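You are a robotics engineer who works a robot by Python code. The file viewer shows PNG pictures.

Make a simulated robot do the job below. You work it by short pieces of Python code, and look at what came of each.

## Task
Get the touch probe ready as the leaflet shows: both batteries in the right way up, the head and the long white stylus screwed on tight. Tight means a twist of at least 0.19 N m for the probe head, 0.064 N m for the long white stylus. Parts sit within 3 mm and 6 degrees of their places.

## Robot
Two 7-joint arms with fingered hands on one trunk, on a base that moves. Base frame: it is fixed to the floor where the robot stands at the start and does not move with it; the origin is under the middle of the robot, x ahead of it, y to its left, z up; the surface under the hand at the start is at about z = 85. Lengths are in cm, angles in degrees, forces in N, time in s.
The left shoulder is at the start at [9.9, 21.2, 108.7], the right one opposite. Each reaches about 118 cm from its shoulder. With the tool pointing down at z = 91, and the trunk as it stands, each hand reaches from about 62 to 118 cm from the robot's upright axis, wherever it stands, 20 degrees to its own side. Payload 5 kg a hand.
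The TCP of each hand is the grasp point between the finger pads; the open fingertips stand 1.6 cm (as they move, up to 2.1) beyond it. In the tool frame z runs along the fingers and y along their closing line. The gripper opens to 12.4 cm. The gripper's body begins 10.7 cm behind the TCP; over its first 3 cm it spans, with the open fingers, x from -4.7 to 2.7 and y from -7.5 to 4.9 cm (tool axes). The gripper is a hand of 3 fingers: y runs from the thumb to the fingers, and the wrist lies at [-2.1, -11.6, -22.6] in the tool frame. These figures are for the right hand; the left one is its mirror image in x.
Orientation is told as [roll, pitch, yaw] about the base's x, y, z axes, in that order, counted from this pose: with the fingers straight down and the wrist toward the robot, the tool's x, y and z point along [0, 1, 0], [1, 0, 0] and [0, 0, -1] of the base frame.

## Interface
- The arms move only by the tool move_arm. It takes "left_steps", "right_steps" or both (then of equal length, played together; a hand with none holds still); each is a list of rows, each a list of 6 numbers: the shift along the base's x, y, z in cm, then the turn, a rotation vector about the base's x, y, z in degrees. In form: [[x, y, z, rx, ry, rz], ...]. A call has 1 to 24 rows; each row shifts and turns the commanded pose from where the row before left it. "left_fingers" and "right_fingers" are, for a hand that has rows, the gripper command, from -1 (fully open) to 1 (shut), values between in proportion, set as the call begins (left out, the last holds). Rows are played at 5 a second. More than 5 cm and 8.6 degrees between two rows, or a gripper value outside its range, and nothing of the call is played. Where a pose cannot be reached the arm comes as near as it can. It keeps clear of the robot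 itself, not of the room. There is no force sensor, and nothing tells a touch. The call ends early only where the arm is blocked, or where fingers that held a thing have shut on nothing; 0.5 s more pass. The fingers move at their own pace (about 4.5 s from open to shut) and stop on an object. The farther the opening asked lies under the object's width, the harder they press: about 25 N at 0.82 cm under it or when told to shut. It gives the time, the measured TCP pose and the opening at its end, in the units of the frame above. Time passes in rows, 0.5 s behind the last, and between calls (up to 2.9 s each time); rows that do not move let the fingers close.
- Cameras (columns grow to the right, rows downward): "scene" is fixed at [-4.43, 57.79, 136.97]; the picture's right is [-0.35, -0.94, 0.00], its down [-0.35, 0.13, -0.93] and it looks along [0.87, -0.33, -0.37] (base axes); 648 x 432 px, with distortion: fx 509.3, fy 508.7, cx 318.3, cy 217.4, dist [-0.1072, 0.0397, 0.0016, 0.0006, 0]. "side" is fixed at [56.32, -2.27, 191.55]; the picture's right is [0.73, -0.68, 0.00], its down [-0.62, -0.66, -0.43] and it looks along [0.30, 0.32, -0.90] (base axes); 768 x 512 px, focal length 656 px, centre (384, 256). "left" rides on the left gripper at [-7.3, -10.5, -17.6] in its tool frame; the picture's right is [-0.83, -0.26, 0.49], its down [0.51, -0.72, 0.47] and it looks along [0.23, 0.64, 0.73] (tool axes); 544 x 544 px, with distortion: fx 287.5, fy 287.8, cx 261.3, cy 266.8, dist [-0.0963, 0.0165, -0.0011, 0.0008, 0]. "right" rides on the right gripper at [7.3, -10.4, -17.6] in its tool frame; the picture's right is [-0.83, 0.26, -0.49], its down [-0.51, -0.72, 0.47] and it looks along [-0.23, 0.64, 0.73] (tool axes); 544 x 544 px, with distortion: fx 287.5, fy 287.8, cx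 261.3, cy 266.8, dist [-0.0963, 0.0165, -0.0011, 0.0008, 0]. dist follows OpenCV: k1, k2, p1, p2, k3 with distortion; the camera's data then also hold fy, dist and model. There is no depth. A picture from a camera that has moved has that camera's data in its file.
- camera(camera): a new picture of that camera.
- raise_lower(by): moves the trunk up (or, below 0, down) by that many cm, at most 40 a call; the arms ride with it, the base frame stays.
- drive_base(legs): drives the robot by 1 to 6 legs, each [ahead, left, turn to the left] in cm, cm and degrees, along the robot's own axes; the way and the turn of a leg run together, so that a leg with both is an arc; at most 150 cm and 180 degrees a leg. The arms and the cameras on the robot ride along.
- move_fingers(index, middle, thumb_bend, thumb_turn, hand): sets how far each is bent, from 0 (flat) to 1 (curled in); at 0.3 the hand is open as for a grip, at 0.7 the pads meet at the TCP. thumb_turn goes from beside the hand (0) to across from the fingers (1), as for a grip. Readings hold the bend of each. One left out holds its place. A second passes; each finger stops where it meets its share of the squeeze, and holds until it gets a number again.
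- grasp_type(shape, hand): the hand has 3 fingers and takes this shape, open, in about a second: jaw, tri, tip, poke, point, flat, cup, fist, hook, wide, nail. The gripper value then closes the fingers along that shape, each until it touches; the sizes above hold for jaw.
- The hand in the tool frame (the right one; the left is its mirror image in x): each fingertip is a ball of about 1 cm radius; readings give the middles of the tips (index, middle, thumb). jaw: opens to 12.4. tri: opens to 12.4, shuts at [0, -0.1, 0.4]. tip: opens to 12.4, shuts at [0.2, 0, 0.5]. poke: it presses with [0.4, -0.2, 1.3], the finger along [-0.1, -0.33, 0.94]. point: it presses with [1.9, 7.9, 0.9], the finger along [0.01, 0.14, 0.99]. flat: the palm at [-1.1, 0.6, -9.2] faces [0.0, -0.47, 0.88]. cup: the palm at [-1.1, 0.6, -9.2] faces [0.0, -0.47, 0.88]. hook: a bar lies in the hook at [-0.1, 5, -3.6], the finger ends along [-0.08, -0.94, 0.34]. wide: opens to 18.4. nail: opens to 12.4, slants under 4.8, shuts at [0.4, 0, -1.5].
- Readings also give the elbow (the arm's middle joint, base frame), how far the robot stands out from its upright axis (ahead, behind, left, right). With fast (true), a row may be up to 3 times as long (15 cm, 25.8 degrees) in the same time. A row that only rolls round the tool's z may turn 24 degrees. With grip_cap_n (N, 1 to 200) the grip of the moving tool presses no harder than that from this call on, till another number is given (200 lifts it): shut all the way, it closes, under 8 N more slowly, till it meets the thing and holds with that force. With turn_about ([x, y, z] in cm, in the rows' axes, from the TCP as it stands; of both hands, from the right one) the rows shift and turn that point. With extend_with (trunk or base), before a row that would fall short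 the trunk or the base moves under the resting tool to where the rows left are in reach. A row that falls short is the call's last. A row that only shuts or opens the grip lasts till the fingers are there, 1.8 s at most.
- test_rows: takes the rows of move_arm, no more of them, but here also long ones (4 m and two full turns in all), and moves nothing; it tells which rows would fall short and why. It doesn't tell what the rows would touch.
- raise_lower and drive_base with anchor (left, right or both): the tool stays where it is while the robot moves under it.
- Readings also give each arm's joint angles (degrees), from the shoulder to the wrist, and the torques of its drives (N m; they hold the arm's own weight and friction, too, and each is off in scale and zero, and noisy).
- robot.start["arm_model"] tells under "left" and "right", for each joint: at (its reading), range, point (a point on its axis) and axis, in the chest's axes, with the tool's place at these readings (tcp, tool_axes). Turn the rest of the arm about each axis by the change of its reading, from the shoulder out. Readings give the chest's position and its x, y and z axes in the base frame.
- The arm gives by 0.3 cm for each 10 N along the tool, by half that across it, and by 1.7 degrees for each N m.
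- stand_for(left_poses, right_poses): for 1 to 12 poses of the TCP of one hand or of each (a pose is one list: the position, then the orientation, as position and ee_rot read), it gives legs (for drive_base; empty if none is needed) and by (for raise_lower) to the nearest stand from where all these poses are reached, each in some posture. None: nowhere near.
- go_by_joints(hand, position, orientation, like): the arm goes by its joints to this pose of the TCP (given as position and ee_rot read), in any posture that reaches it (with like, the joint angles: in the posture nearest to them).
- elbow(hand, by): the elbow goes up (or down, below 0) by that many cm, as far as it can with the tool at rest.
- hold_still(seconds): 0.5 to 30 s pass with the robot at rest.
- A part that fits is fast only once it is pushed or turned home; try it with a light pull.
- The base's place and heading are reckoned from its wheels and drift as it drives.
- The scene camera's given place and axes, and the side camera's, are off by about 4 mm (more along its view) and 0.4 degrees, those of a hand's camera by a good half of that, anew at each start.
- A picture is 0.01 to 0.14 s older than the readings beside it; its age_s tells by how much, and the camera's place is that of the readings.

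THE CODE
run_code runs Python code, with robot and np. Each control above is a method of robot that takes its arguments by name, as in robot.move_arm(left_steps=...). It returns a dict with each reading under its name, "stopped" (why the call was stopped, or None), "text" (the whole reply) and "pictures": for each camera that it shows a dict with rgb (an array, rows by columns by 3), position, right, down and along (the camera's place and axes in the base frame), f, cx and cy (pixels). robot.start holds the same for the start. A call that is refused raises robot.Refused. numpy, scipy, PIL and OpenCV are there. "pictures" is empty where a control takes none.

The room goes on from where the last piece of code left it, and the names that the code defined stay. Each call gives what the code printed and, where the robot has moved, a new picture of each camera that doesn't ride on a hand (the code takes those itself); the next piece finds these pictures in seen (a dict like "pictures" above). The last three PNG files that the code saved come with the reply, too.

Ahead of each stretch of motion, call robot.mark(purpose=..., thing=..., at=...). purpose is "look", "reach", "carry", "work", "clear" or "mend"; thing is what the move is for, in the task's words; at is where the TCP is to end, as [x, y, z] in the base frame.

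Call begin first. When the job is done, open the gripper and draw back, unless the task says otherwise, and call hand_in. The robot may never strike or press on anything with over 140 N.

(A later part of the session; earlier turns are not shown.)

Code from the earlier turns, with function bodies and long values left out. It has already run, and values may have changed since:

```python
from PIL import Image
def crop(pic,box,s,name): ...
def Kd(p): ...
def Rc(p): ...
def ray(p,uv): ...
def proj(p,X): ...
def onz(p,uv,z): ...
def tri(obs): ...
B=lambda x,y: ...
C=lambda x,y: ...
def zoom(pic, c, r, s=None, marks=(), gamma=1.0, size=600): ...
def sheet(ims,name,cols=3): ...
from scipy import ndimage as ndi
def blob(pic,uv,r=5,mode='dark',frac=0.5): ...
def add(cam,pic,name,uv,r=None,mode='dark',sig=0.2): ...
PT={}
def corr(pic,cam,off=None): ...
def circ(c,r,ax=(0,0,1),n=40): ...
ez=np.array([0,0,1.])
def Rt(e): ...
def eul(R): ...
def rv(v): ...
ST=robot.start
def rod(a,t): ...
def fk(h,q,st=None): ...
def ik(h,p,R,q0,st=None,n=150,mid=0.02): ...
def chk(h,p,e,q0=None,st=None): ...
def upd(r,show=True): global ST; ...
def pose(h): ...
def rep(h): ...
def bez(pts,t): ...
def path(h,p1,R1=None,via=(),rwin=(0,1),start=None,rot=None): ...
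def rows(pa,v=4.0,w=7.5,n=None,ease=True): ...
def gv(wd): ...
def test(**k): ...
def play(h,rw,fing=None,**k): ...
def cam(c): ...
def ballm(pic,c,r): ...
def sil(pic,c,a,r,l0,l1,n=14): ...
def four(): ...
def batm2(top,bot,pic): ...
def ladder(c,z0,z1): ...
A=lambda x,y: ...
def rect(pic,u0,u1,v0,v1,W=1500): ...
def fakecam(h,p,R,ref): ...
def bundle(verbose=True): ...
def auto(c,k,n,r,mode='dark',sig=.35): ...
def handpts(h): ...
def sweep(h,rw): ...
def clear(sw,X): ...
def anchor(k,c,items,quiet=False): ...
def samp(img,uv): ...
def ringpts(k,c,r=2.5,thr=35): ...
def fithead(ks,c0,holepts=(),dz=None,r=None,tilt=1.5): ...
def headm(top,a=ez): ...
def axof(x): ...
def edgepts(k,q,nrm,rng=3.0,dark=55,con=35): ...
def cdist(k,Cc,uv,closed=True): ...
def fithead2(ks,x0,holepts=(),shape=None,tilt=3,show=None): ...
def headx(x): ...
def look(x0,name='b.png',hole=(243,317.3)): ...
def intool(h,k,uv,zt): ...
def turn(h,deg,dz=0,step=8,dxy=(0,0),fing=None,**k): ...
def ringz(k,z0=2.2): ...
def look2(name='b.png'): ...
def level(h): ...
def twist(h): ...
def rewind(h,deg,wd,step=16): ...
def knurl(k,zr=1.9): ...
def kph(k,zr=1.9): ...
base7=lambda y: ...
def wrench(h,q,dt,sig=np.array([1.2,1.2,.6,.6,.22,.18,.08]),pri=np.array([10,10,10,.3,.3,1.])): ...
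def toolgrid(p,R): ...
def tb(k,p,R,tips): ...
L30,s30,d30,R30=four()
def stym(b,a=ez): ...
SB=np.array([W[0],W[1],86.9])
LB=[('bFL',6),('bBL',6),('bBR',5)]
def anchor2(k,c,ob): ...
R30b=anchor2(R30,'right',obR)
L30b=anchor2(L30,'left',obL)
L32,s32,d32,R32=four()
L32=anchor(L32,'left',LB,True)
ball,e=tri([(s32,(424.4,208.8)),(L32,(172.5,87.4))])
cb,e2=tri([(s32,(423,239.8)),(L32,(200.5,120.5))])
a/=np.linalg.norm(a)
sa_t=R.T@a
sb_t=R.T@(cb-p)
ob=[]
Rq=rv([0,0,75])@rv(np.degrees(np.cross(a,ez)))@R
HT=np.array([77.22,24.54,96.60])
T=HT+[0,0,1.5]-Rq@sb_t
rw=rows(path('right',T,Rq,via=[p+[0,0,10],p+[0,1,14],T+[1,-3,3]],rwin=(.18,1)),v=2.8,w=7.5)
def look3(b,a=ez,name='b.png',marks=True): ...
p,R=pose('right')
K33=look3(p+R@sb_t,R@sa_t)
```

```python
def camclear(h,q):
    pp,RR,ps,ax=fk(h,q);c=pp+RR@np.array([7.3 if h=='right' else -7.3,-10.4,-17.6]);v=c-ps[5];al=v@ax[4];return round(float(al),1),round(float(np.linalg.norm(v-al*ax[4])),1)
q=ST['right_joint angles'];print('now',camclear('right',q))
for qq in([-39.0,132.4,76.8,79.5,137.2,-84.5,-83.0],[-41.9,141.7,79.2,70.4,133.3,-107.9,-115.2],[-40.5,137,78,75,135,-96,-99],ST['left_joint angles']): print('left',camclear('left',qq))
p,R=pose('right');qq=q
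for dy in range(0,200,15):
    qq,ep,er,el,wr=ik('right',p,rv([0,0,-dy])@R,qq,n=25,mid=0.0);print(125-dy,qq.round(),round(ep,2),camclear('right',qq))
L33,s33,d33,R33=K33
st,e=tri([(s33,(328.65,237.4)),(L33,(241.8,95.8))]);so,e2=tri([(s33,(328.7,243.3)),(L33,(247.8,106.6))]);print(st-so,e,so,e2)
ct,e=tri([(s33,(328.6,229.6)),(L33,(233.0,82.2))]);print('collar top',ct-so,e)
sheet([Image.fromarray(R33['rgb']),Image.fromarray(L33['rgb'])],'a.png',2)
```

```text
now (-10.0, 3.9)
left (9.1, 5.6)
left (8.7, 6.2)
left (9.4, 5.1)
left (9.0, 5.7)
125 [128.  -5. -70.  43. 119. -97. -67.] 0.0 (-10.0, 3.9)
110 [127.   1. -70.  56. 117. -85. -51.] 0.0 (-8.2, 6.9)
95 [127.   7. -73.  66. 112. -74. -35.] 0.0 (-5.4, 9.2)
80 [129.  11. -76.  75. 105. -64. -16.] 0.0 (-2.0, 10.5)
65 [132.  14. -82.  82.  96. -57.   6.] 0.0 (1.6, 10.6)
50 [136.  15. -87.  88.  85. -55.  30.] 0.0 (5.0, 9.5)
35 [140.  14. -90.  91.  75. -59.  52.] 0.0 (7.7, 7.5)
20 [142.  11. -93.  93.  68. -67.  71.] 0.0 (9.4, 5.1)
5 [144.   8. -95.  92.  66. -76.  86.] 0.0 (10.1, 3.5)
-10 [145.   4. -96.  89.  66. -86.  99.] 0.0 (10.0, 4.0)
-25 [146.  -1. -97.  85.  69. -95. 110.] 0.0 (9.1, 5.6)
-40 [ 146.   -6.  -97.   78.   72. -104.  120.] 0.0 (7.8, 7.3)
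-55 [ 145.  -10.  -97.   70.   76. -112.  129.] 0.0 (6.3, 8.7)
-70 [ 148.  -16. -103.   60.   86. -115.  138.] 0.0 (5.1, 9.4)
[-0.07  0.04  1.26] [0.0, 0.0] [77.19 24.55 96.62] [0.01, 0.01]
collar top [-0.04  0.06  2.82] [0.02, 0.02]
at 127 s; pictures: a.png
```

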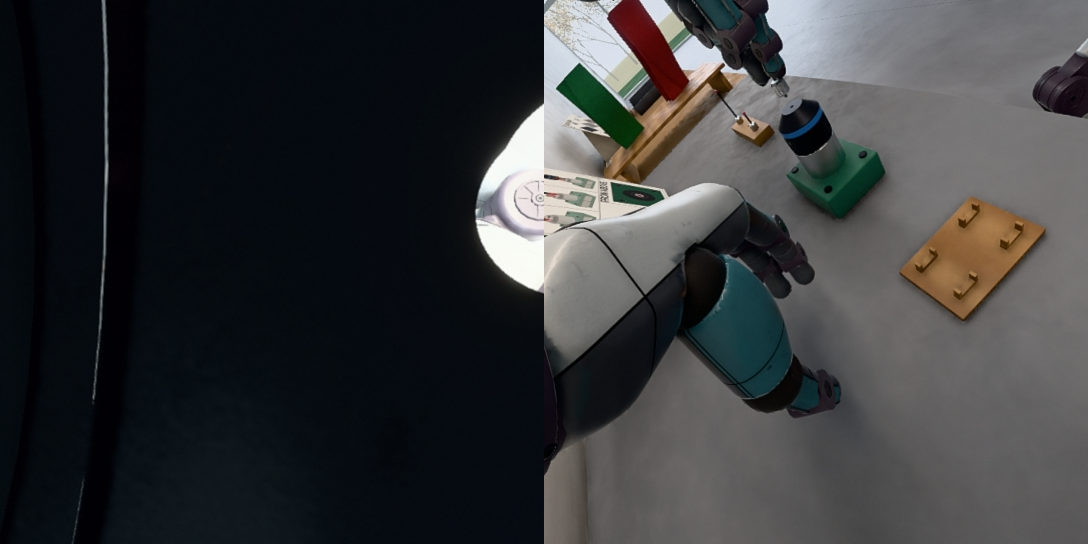

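```python
play('right',[[.06,-.04,-.35,0,0,0],[0,0,-.35,0,0,0],[0,0,-.15,0,0,0]])
K34=look3(HT+[0,0,.85])
```

```text
128.3 right [77.54, 24.48, 100.48] [5.3, -5.8, 124.9] w 0.02 tips [[0.32, 0.98, 0.49], [-1.19, -0.38, -7.03], [0.01, -0.93, 0.2]] bend [0.68, 1.0, 0.71, 1.0]
   q [129.6, -4.4, -75.7, 43.9, 125.1, -94.4, -69.1] tq [60.07, 0.61, 21.41, -2.14, 1.42, 0.04, 0.15] el [57.24, -13.9, 111.93] chest [8.25, -0.07, 109.85] [-0.3, 0.03, 0.1]
at 128 s; pictures: scene, side, b.png
```

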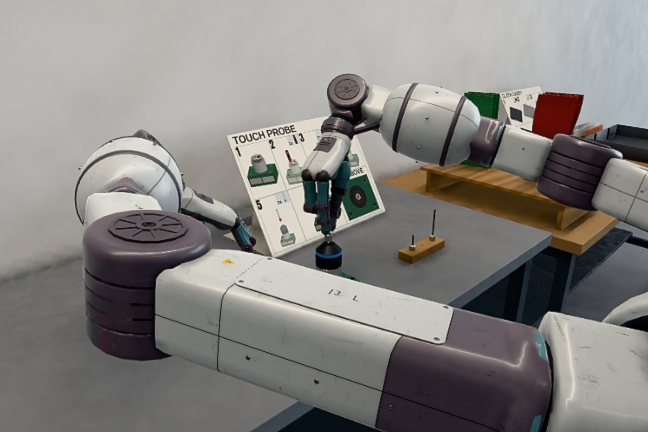

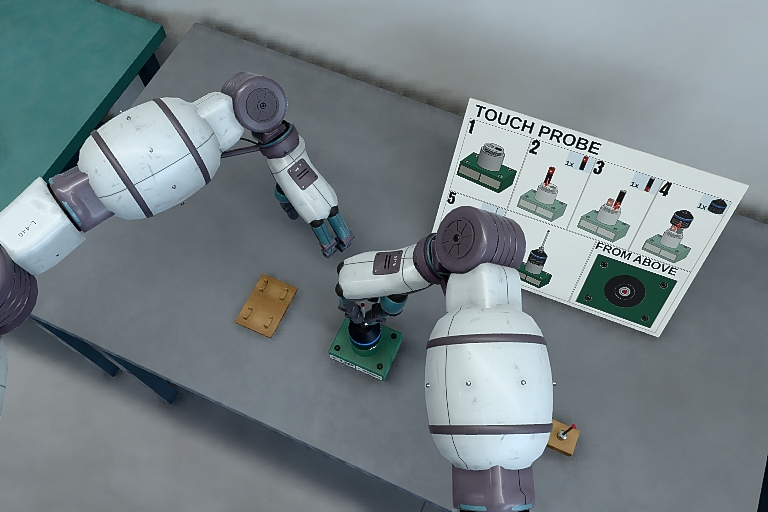

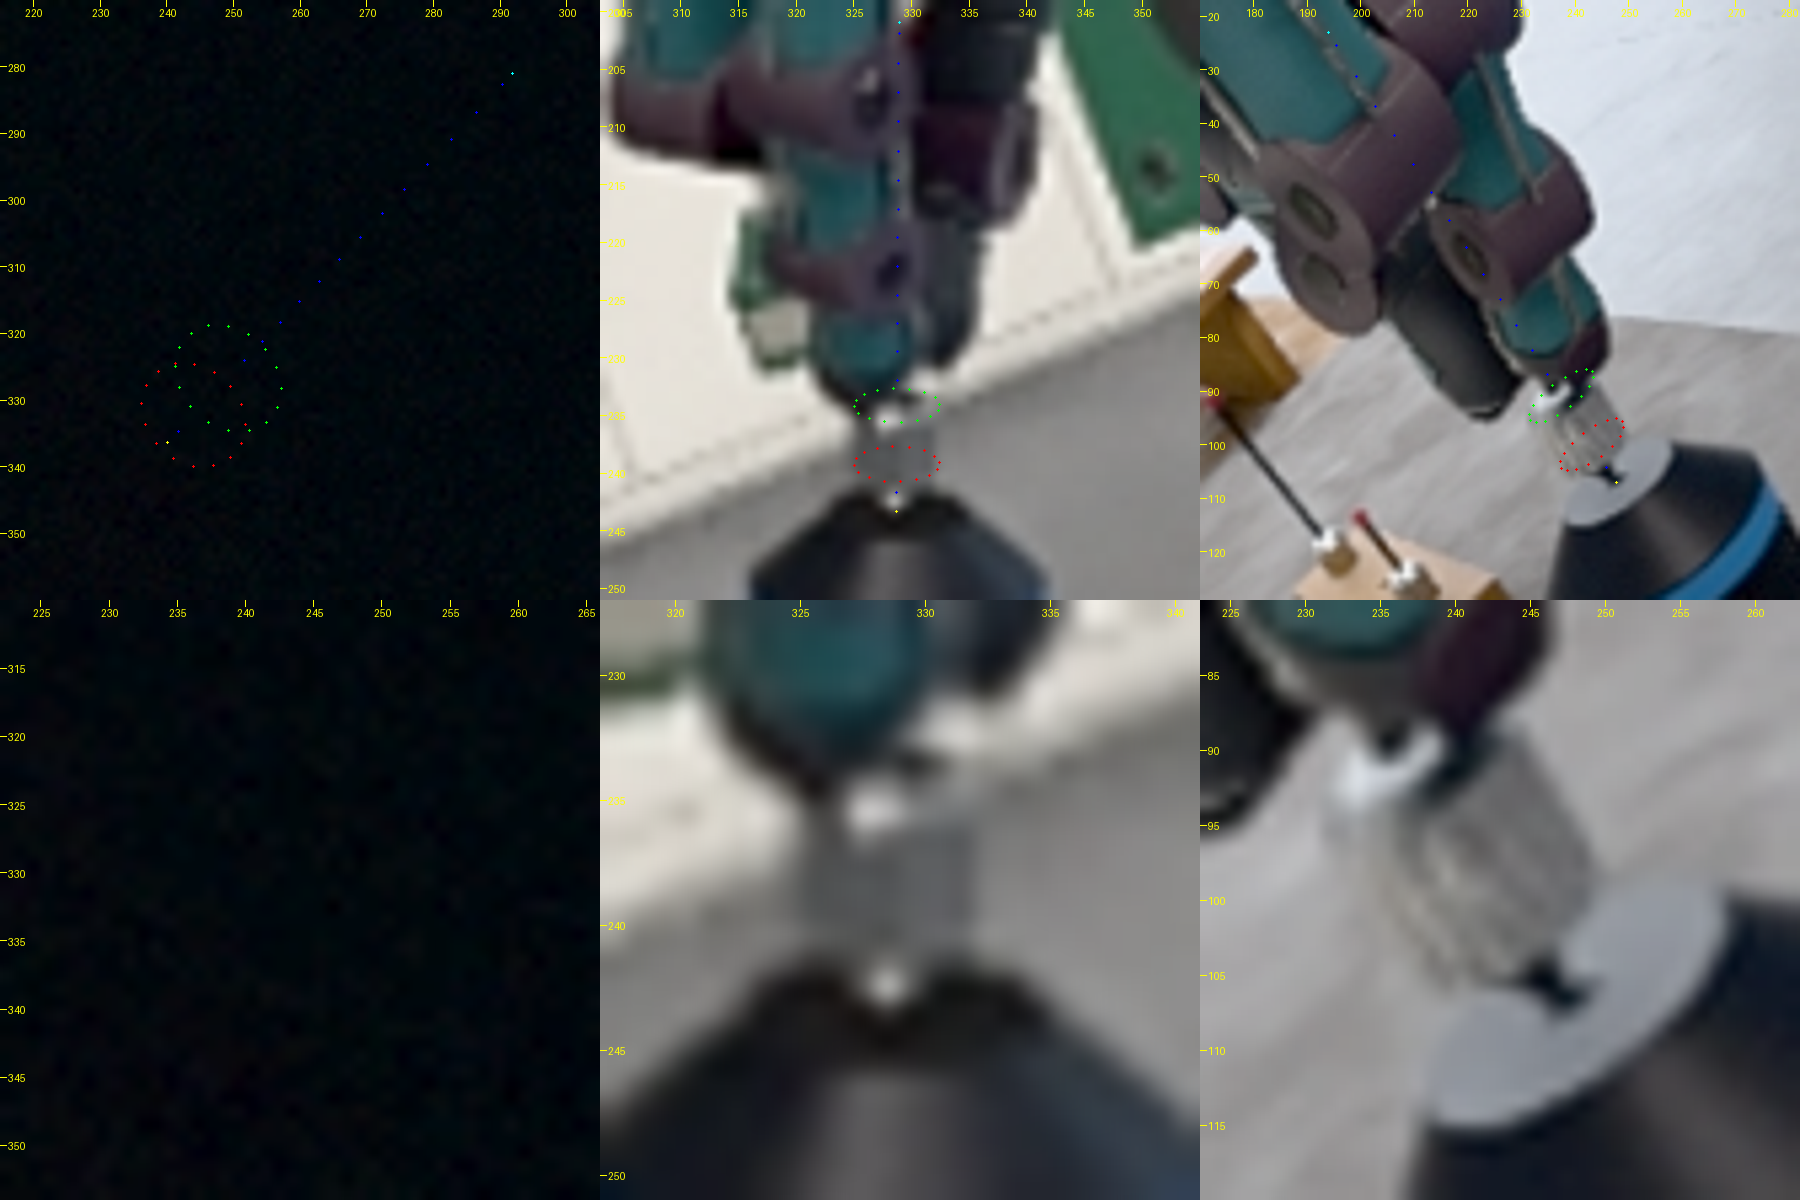

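```python
L34,s34,d34,R34=K34
st,e=tri([(s34,(328.5,242.1)),(L34,(245.7,104.5))]);so,e2=tri([(s34,(328.7,243.3)),(L34,(247.7,106.7))]);d=so-st;print(d,e)
d=np.clip(d,-.06,.06)
play('right',[[d[0],d[1],-.05,0,0,0],[0,0,-.15,0,0,0],[0,0,-.15,0,0,0],[0,0,-.1,0,0,0]])
K35=look3(HT+[0,0,.3])
```

```text
[-0.04 -0.02 -0.27] [0.04, 0.04]
129.5 right [77.49, 24.38, 100.03] [5.3, -5.8, 124.8] w 0.02 tips [[0.32, 0.98, 0.49], [-1.19, -0.38, -7.03], [0.06, -0.83, 0.34]] bend [0.68, 1.0, 0.71, 1.0]
   q [131.9, -3.6, -82.7, 44.3, 131.9, -91.6, -71.0] tq [59.01, 0.05, 20.47, -3.86, 1.11, -0.22, 0.08] el [57.23, -14.47, 113.96] chest [8.24, 0.02, 110.04] [-0.3, 0.03, 0.1]
at 129 s; pictures: scene, side, b.png
```

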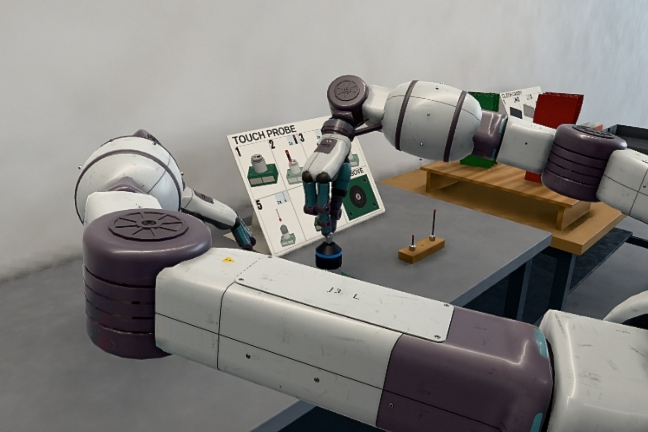

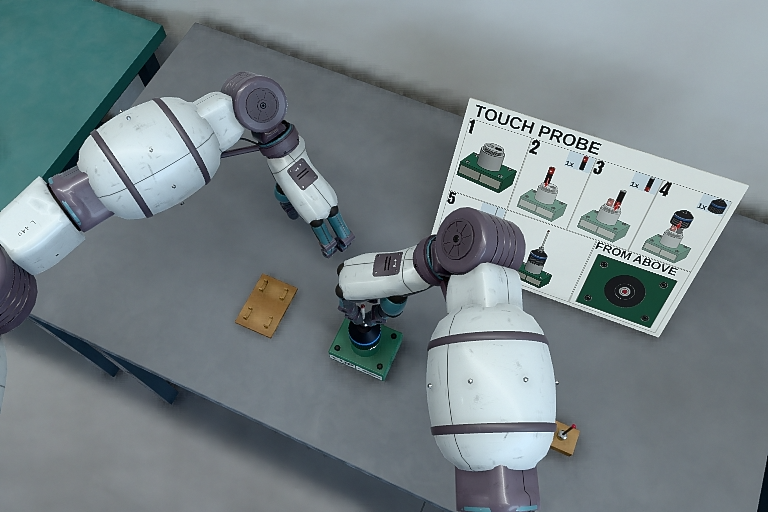

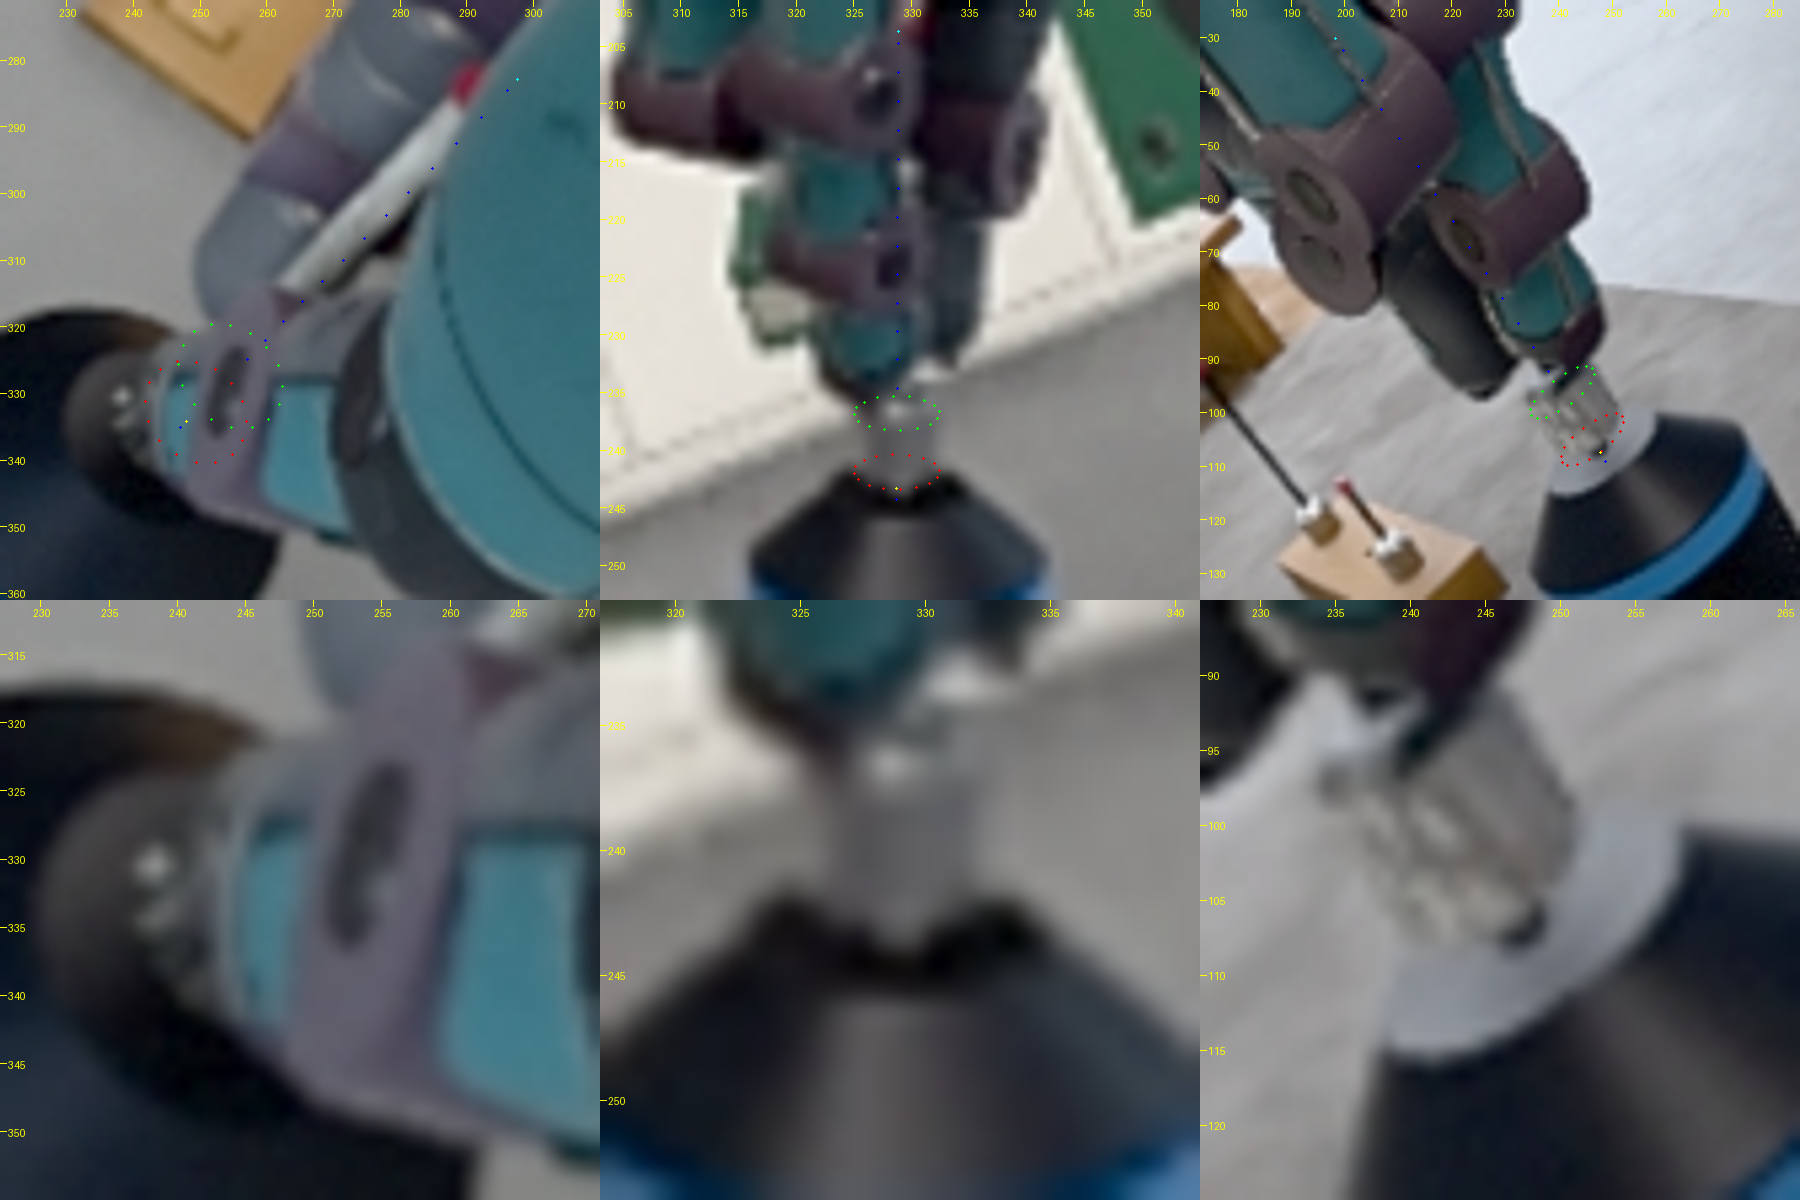

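```python
L35,s35,d35,R35=K35;p,R=pose('right')
for uv,zs in(((291.0,283.6),(-4.1,-4.3,-4.5)),((264.5,314.3),(-.4,-.6,-.8,-1.0))):
    print([intool('right',R35,uv,z) for z in zs])
print(sb_t+sa_t*7.7,sb_t+sa_t*4)
print(R35['position']-corr(R35,'right')['position'])
sheet([zoom(d35,proj(d35,HT+[0,0,5])[0],22,marks=[(HT+[0,0,8.1],'cyan'),(HT,'yellow')],gamma=.7),zoom(s35,proj(s35,HT+[0,0,8])[0],12,marks=[(HT+[0,0,8.1],'cyan')],gamma=.6),zoom(corr(R35,'right'),(255,335),70,marks=[(HT+[0,0,8.1],'cyan'),(circ(HT,1.15),'yellow'),(circ(HT-[0,0,1.63],2.5),'lime')]+[(PT[n],'red') for n in('bFL','bFR','bBR','bBL')],gamma=.6)],'a.png')
```

```text
[array([ 0.77,  1.22, -4.1 ]), array([ 0.87,  1.05, -4.3 ]), array([ 0.97,  0.87, -4.5 ])]
[array([ 0.44,  0.49, -0.4 ]), array([ 0.52,  0.36, -0.6 ]), array([ 0.6 ,  0.23, -0.8 ]), array([ 0.68,  0.1 , -1.  ])]
[ 0.67  0.75 -4.26] [ 0.34  0.39 -0.59]
[ 0.19 -0.27 -0.12]
at 129 s; pictures: a.png
```

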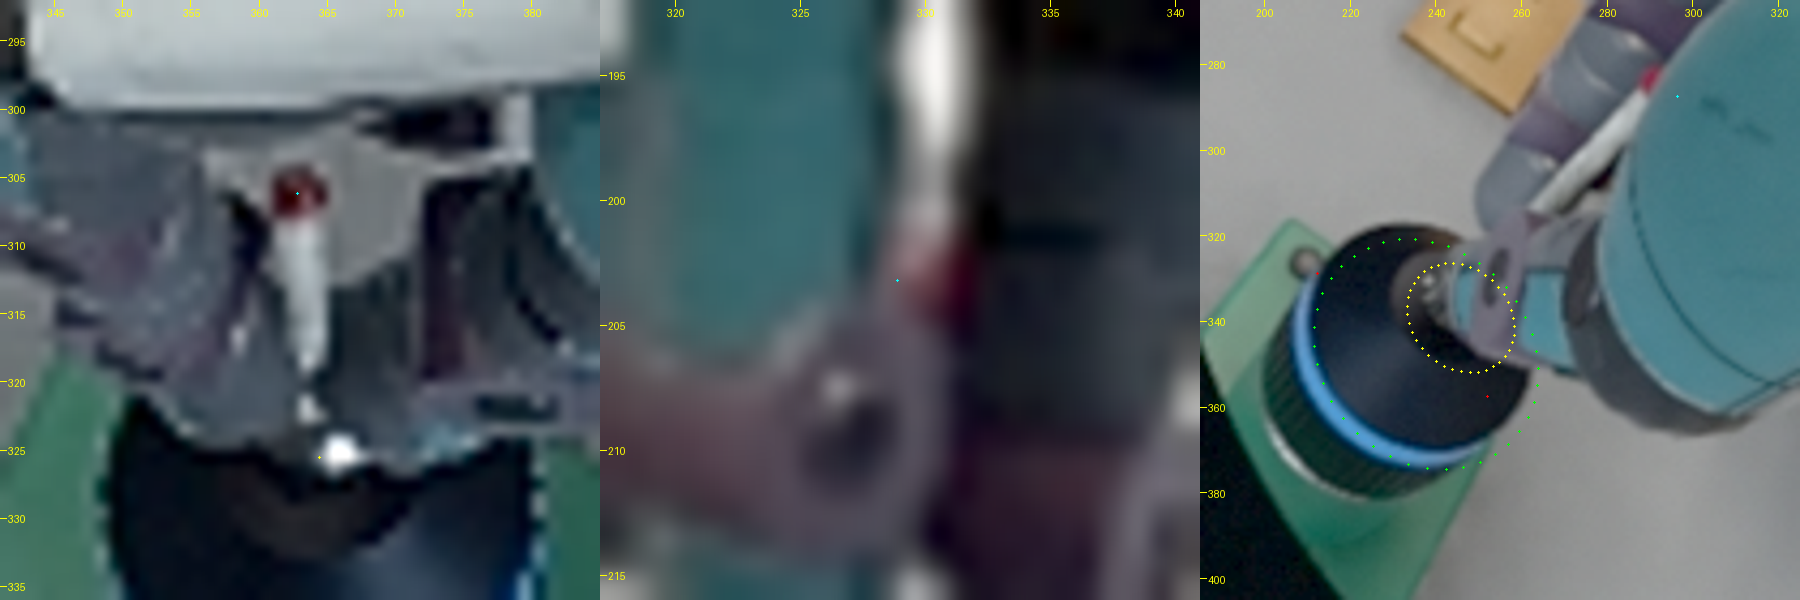

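```python
robot.mark(purpose='work',thing='long white stylus',at=[77.2,24.5,99.8])
def sturn(deg,dz=0,step=8,pre=(),fing=None,dxy=(0,0),pt=None,**k):
    n=int(np.ceil(abs(deg)/step-1e-6));R=pose('right')[1]
    return play('right',list(pre)+[[dxy[0]/n,dxy[1]/n,dz/n,0,0,deg/n]]*n,fing,turn_about=(R@(sb_t if pt is None else pt)).round(3).tolist(),**k)
def ballpos(K,zg=8.0):
    ob=[]
    for k,r in zip(K[:3],(6,3,4)):
        u0=proj(k,HT+[0,0,zg])[0];im=k['rgb'].astype(float);g=ndi.gaussian_filter(im[...,0]-im[...,1],.8);x,y=int(u0[0]),int(u0[1])
        w=g[y-6:y+7,x-6:x+7];j,i=np.unravel_index(w.argmax(),w.shape)
        if w.max()<22: continue
        b_,ar=blob(k,(x-6+i+.5,y-6+j+.5),r,'red');print('  ',b_,b_-u0,round(ar),round(w.max()));ob.append((k,b_))
    if len(ob)>1: X,e=tri(ob);print('ball',X-HT,e);return X
sturn(-64,-.03,pre=[[0,0,-.08,0,0,0],[0,0,-.08,0,0,0]])
K36=look3(HT+[0,0,.3]);ballpos(K36)
```

```text
131.9 right [77.16, 24.26, 100.0] [5.5, -5.6, 60.8] w 0.05 tips [[0.32, 0.98, 0.49], [-1.19, -0.38, -7.03], [-0.19, -0.85, 0.31]] bend [0.68, 1.0, 0.7, 1.0]
   q [146.7, 14.0, -103.6, 85.3, 110.2, -40.7, 8.7] tq [52.13, 1.59, 25.34, -6.69, 0.54, 0.33, 0.05] el [54.29, -29.4, 124.75] chest [8.23, 0.04, 109.9] [-0.3, 0.03, 0.1]
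   [329.49 203.22] [ 0.59 -0.5 ] 11 27
at 132 s; pictures: scene, side, b.png
```

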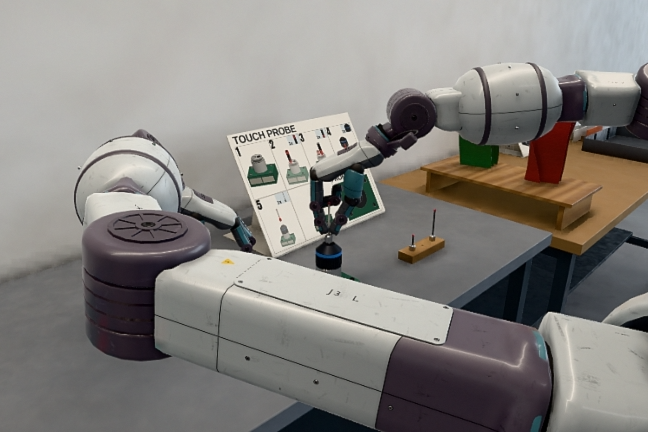

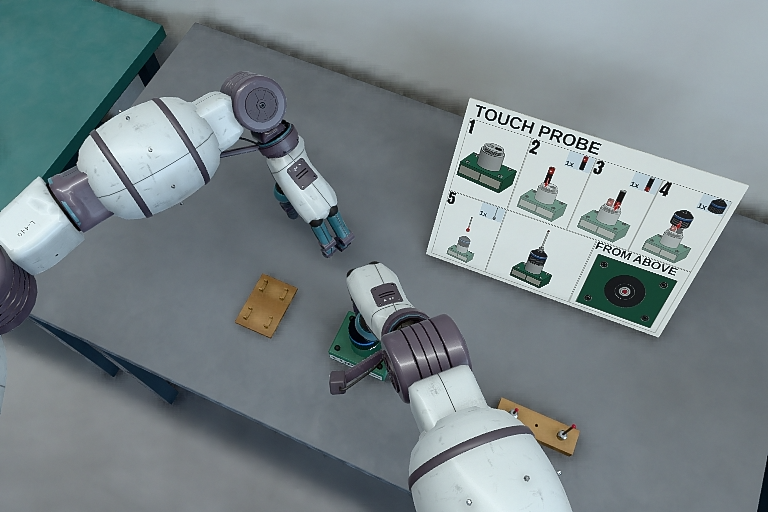

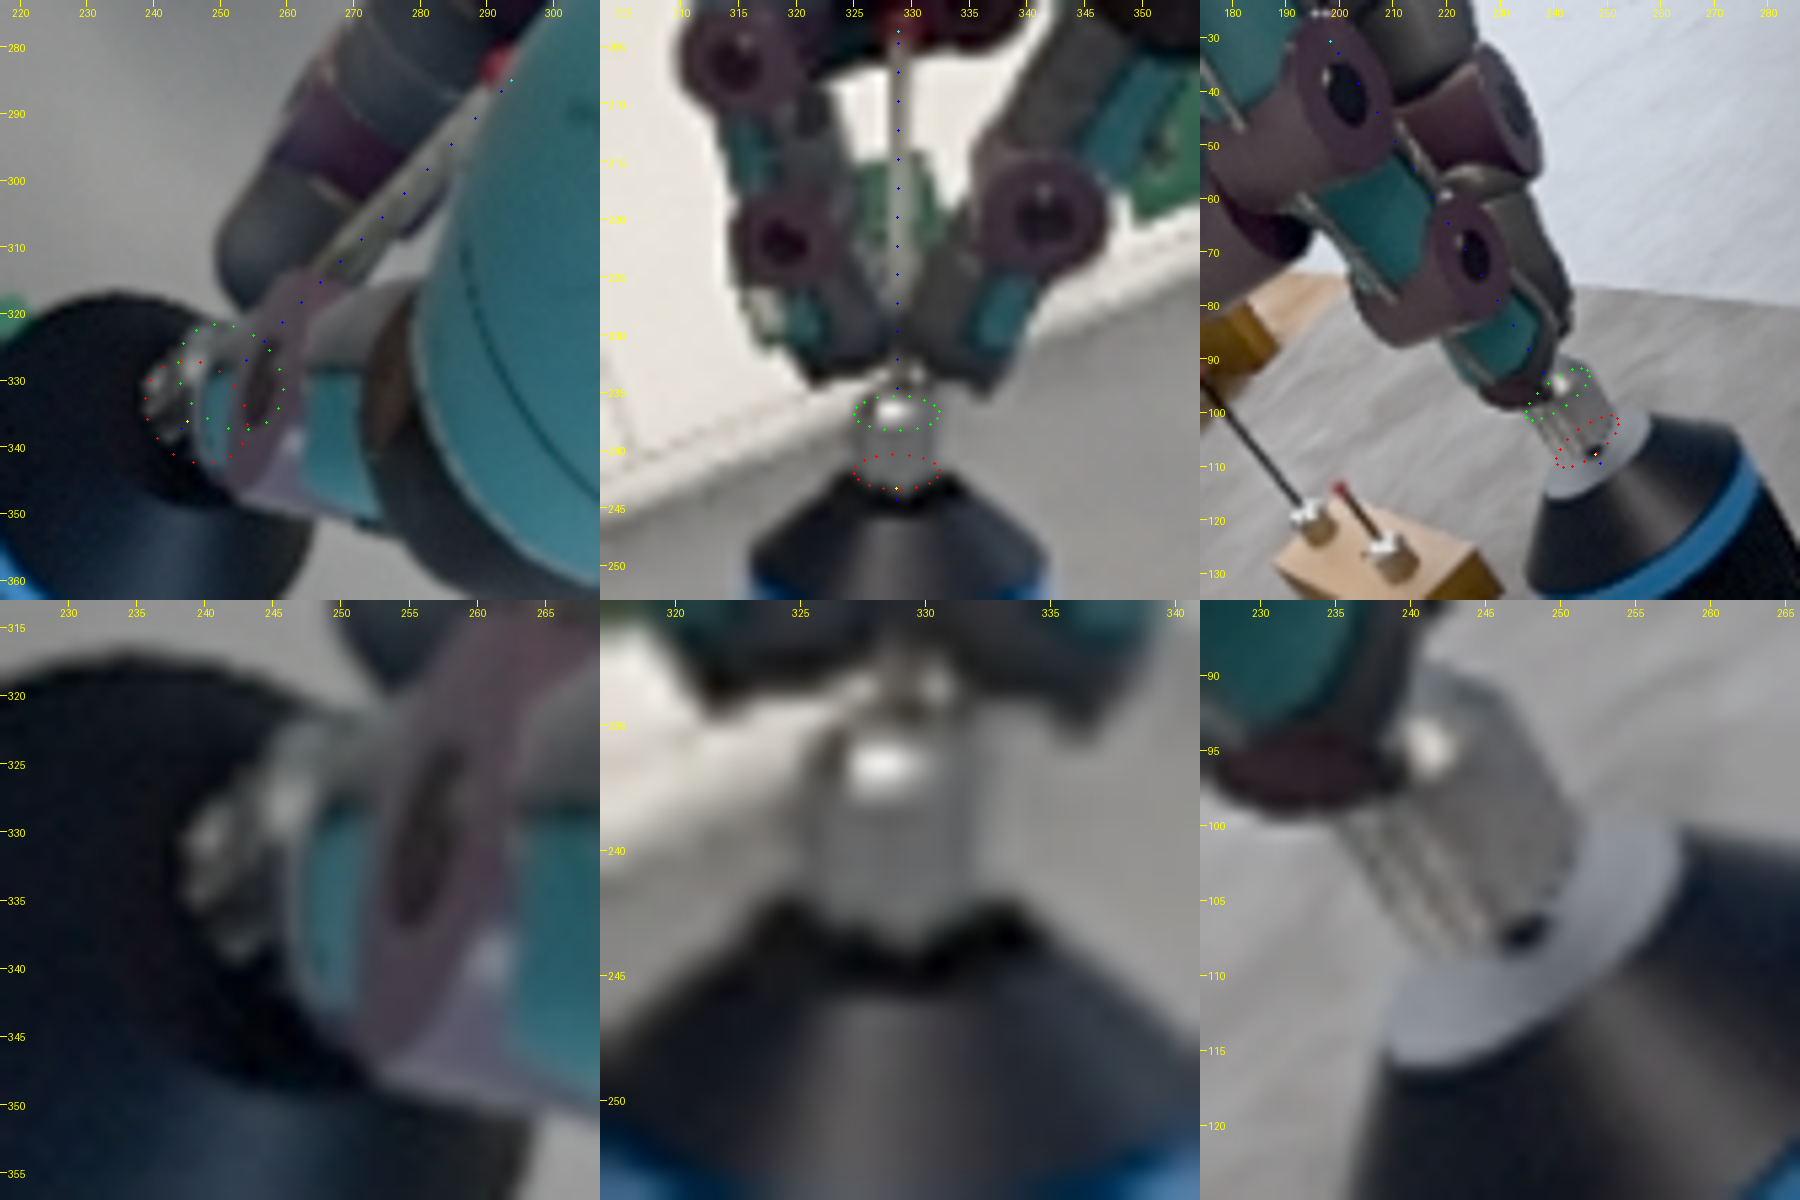

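```python
t=test(right_steps=[[0,0,0,0,0,-120]])
if 'every row is in reach' in t['text']:
    sturn(-120,-.03)
    K37=look3(HT+[0,0,.3]);ballpos(K37)
```

```text
every row is in reach
right fingertips at the last pose, as now bent (base frame): [[78.1, 23.4, 99.5], [75.1, 24.0, 106.7], [76.7, 24.7, 99.4]]
135.4 right [76.75, 24.53, 99.83] [5.4, -5.6, -59.4] w 0.15 tips [[0.34, 1.03, 0.54], [-1.19, -0.38, -7.03], [0.08, -0.7, 0.3]] bend [0.68, 1.0, 0.71, 1.0]
   q [144.0, -11.1, -97.5, 69.2, 76.5, -113.8, 133.2] tq [49.41, 2.09, 24.3, -6.06, 0.17, -0.2, -0.17] el [54.19, -8.22, 122.48] chest [8.22, -0.03, 110.07] [-0.3, 0.03, 0.1]
   [197.8   28.46] [-0.8  -0.98] 37 66
at 135 s; pictures: scene, side, b.png
```

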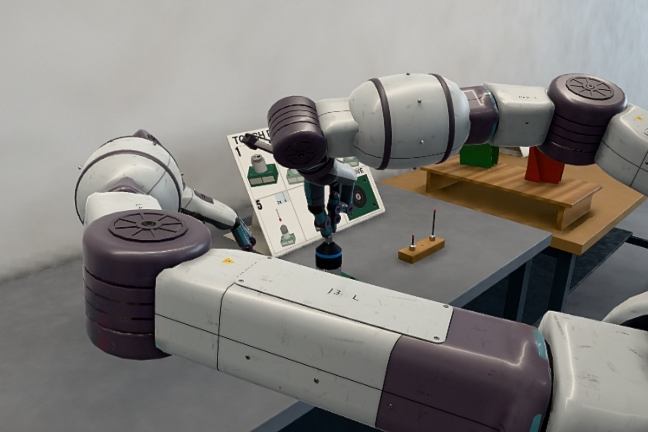

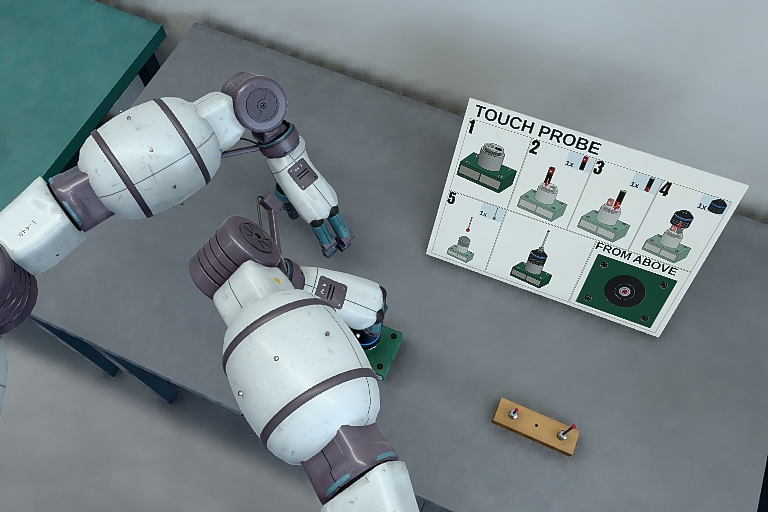

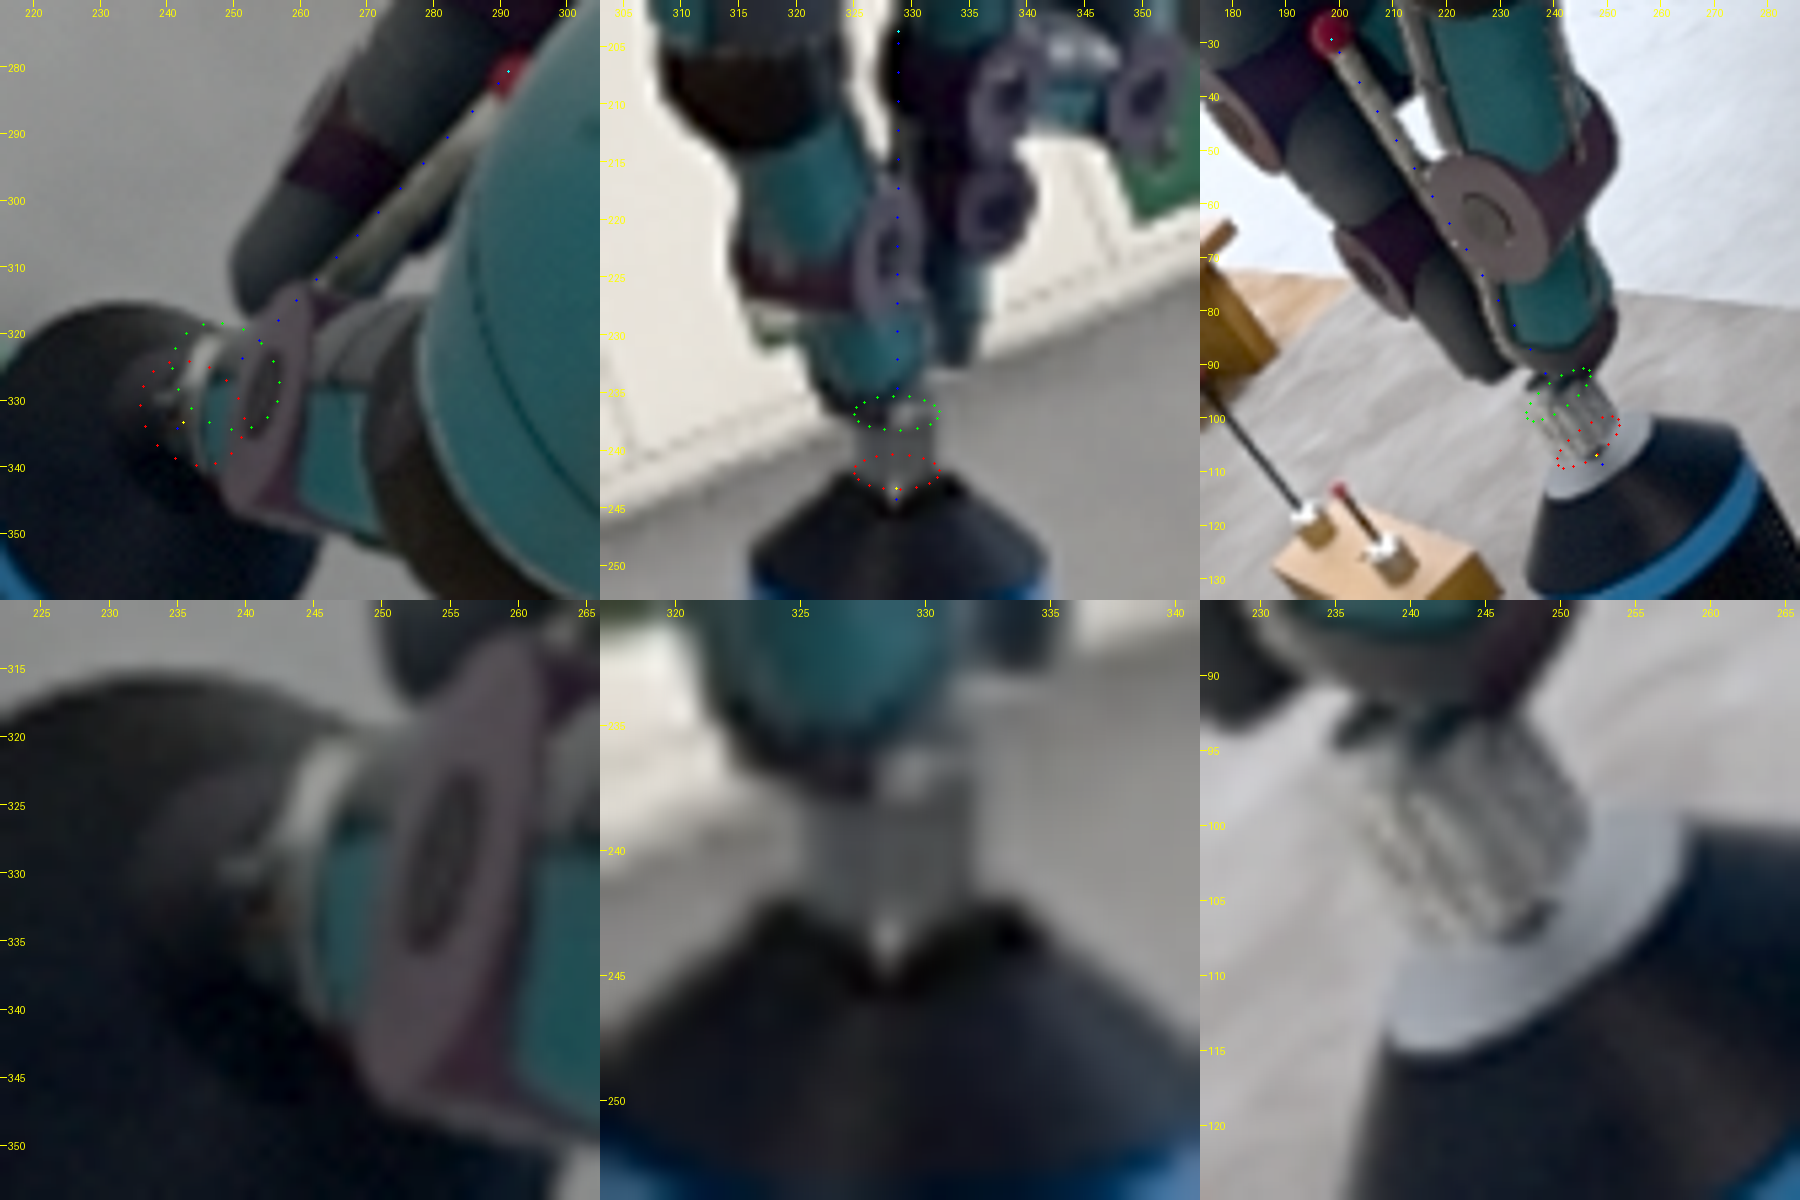

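```python
def ballz(L):
    u0=proj(L,HT+[0,0,8])[0];im=L['rgb'].astype(float);g=ndi.gaussian_filter(im[...,0]-im[...,1],.8);x,y=int(u0[0]),int(u0[1])
    w=g[y-7:y+8,x-7:x+8];j,i=np.unravel_index(w.argmax(),w.shape)
    if w.max()<35: return None
    b_,ar=blob(L,(x-7+i+.5,y-7+j+.5),7,'red');X,e=tri([(L,b_)]+[]) if False else (None,None)
    zs=np.arange(7,9,.005);dd=np.linalg.norm(proj(L,HT+zs[:,None]*ez)-b_,axis=1);return round(float(zs[dd.argmin()]),3),round(float(dd.min()),2),round(ar)
print(ballz(K37[0]))
play('right',[[0,0,.2,0,0,0],[0,0,.2,0,0,0]])
K38=look3(HT+[0,0,.3]);print(ballz(K38[0]))
```

```text
(8.09, 0.14, 38)
136.2 right [76.82, 24.53, 99.99] [5.1, -5.7, -59.2] w 0.18 tips [[0.34, 1.03, 0.54], [-1.19, -0.38, -7.03], [0.08, -0.7, 0.3]] bend [0.68, 1.0, 0.71, 1.0]
   q [144.8, -11.3, -98.2, 69.0, 77.5, -113.3, 133.0] tq [54.29, 4.43, 25.85, -8.02, -0.85, -0.51, 0.16] el [53.89, -8.27, 123.16] chest [8.33, -0.07, 109.87] [-0.3, 0.03, 0.1]
(8.06, 0.26, 36)
at 136 s; pictures: scene, side, b.png
```

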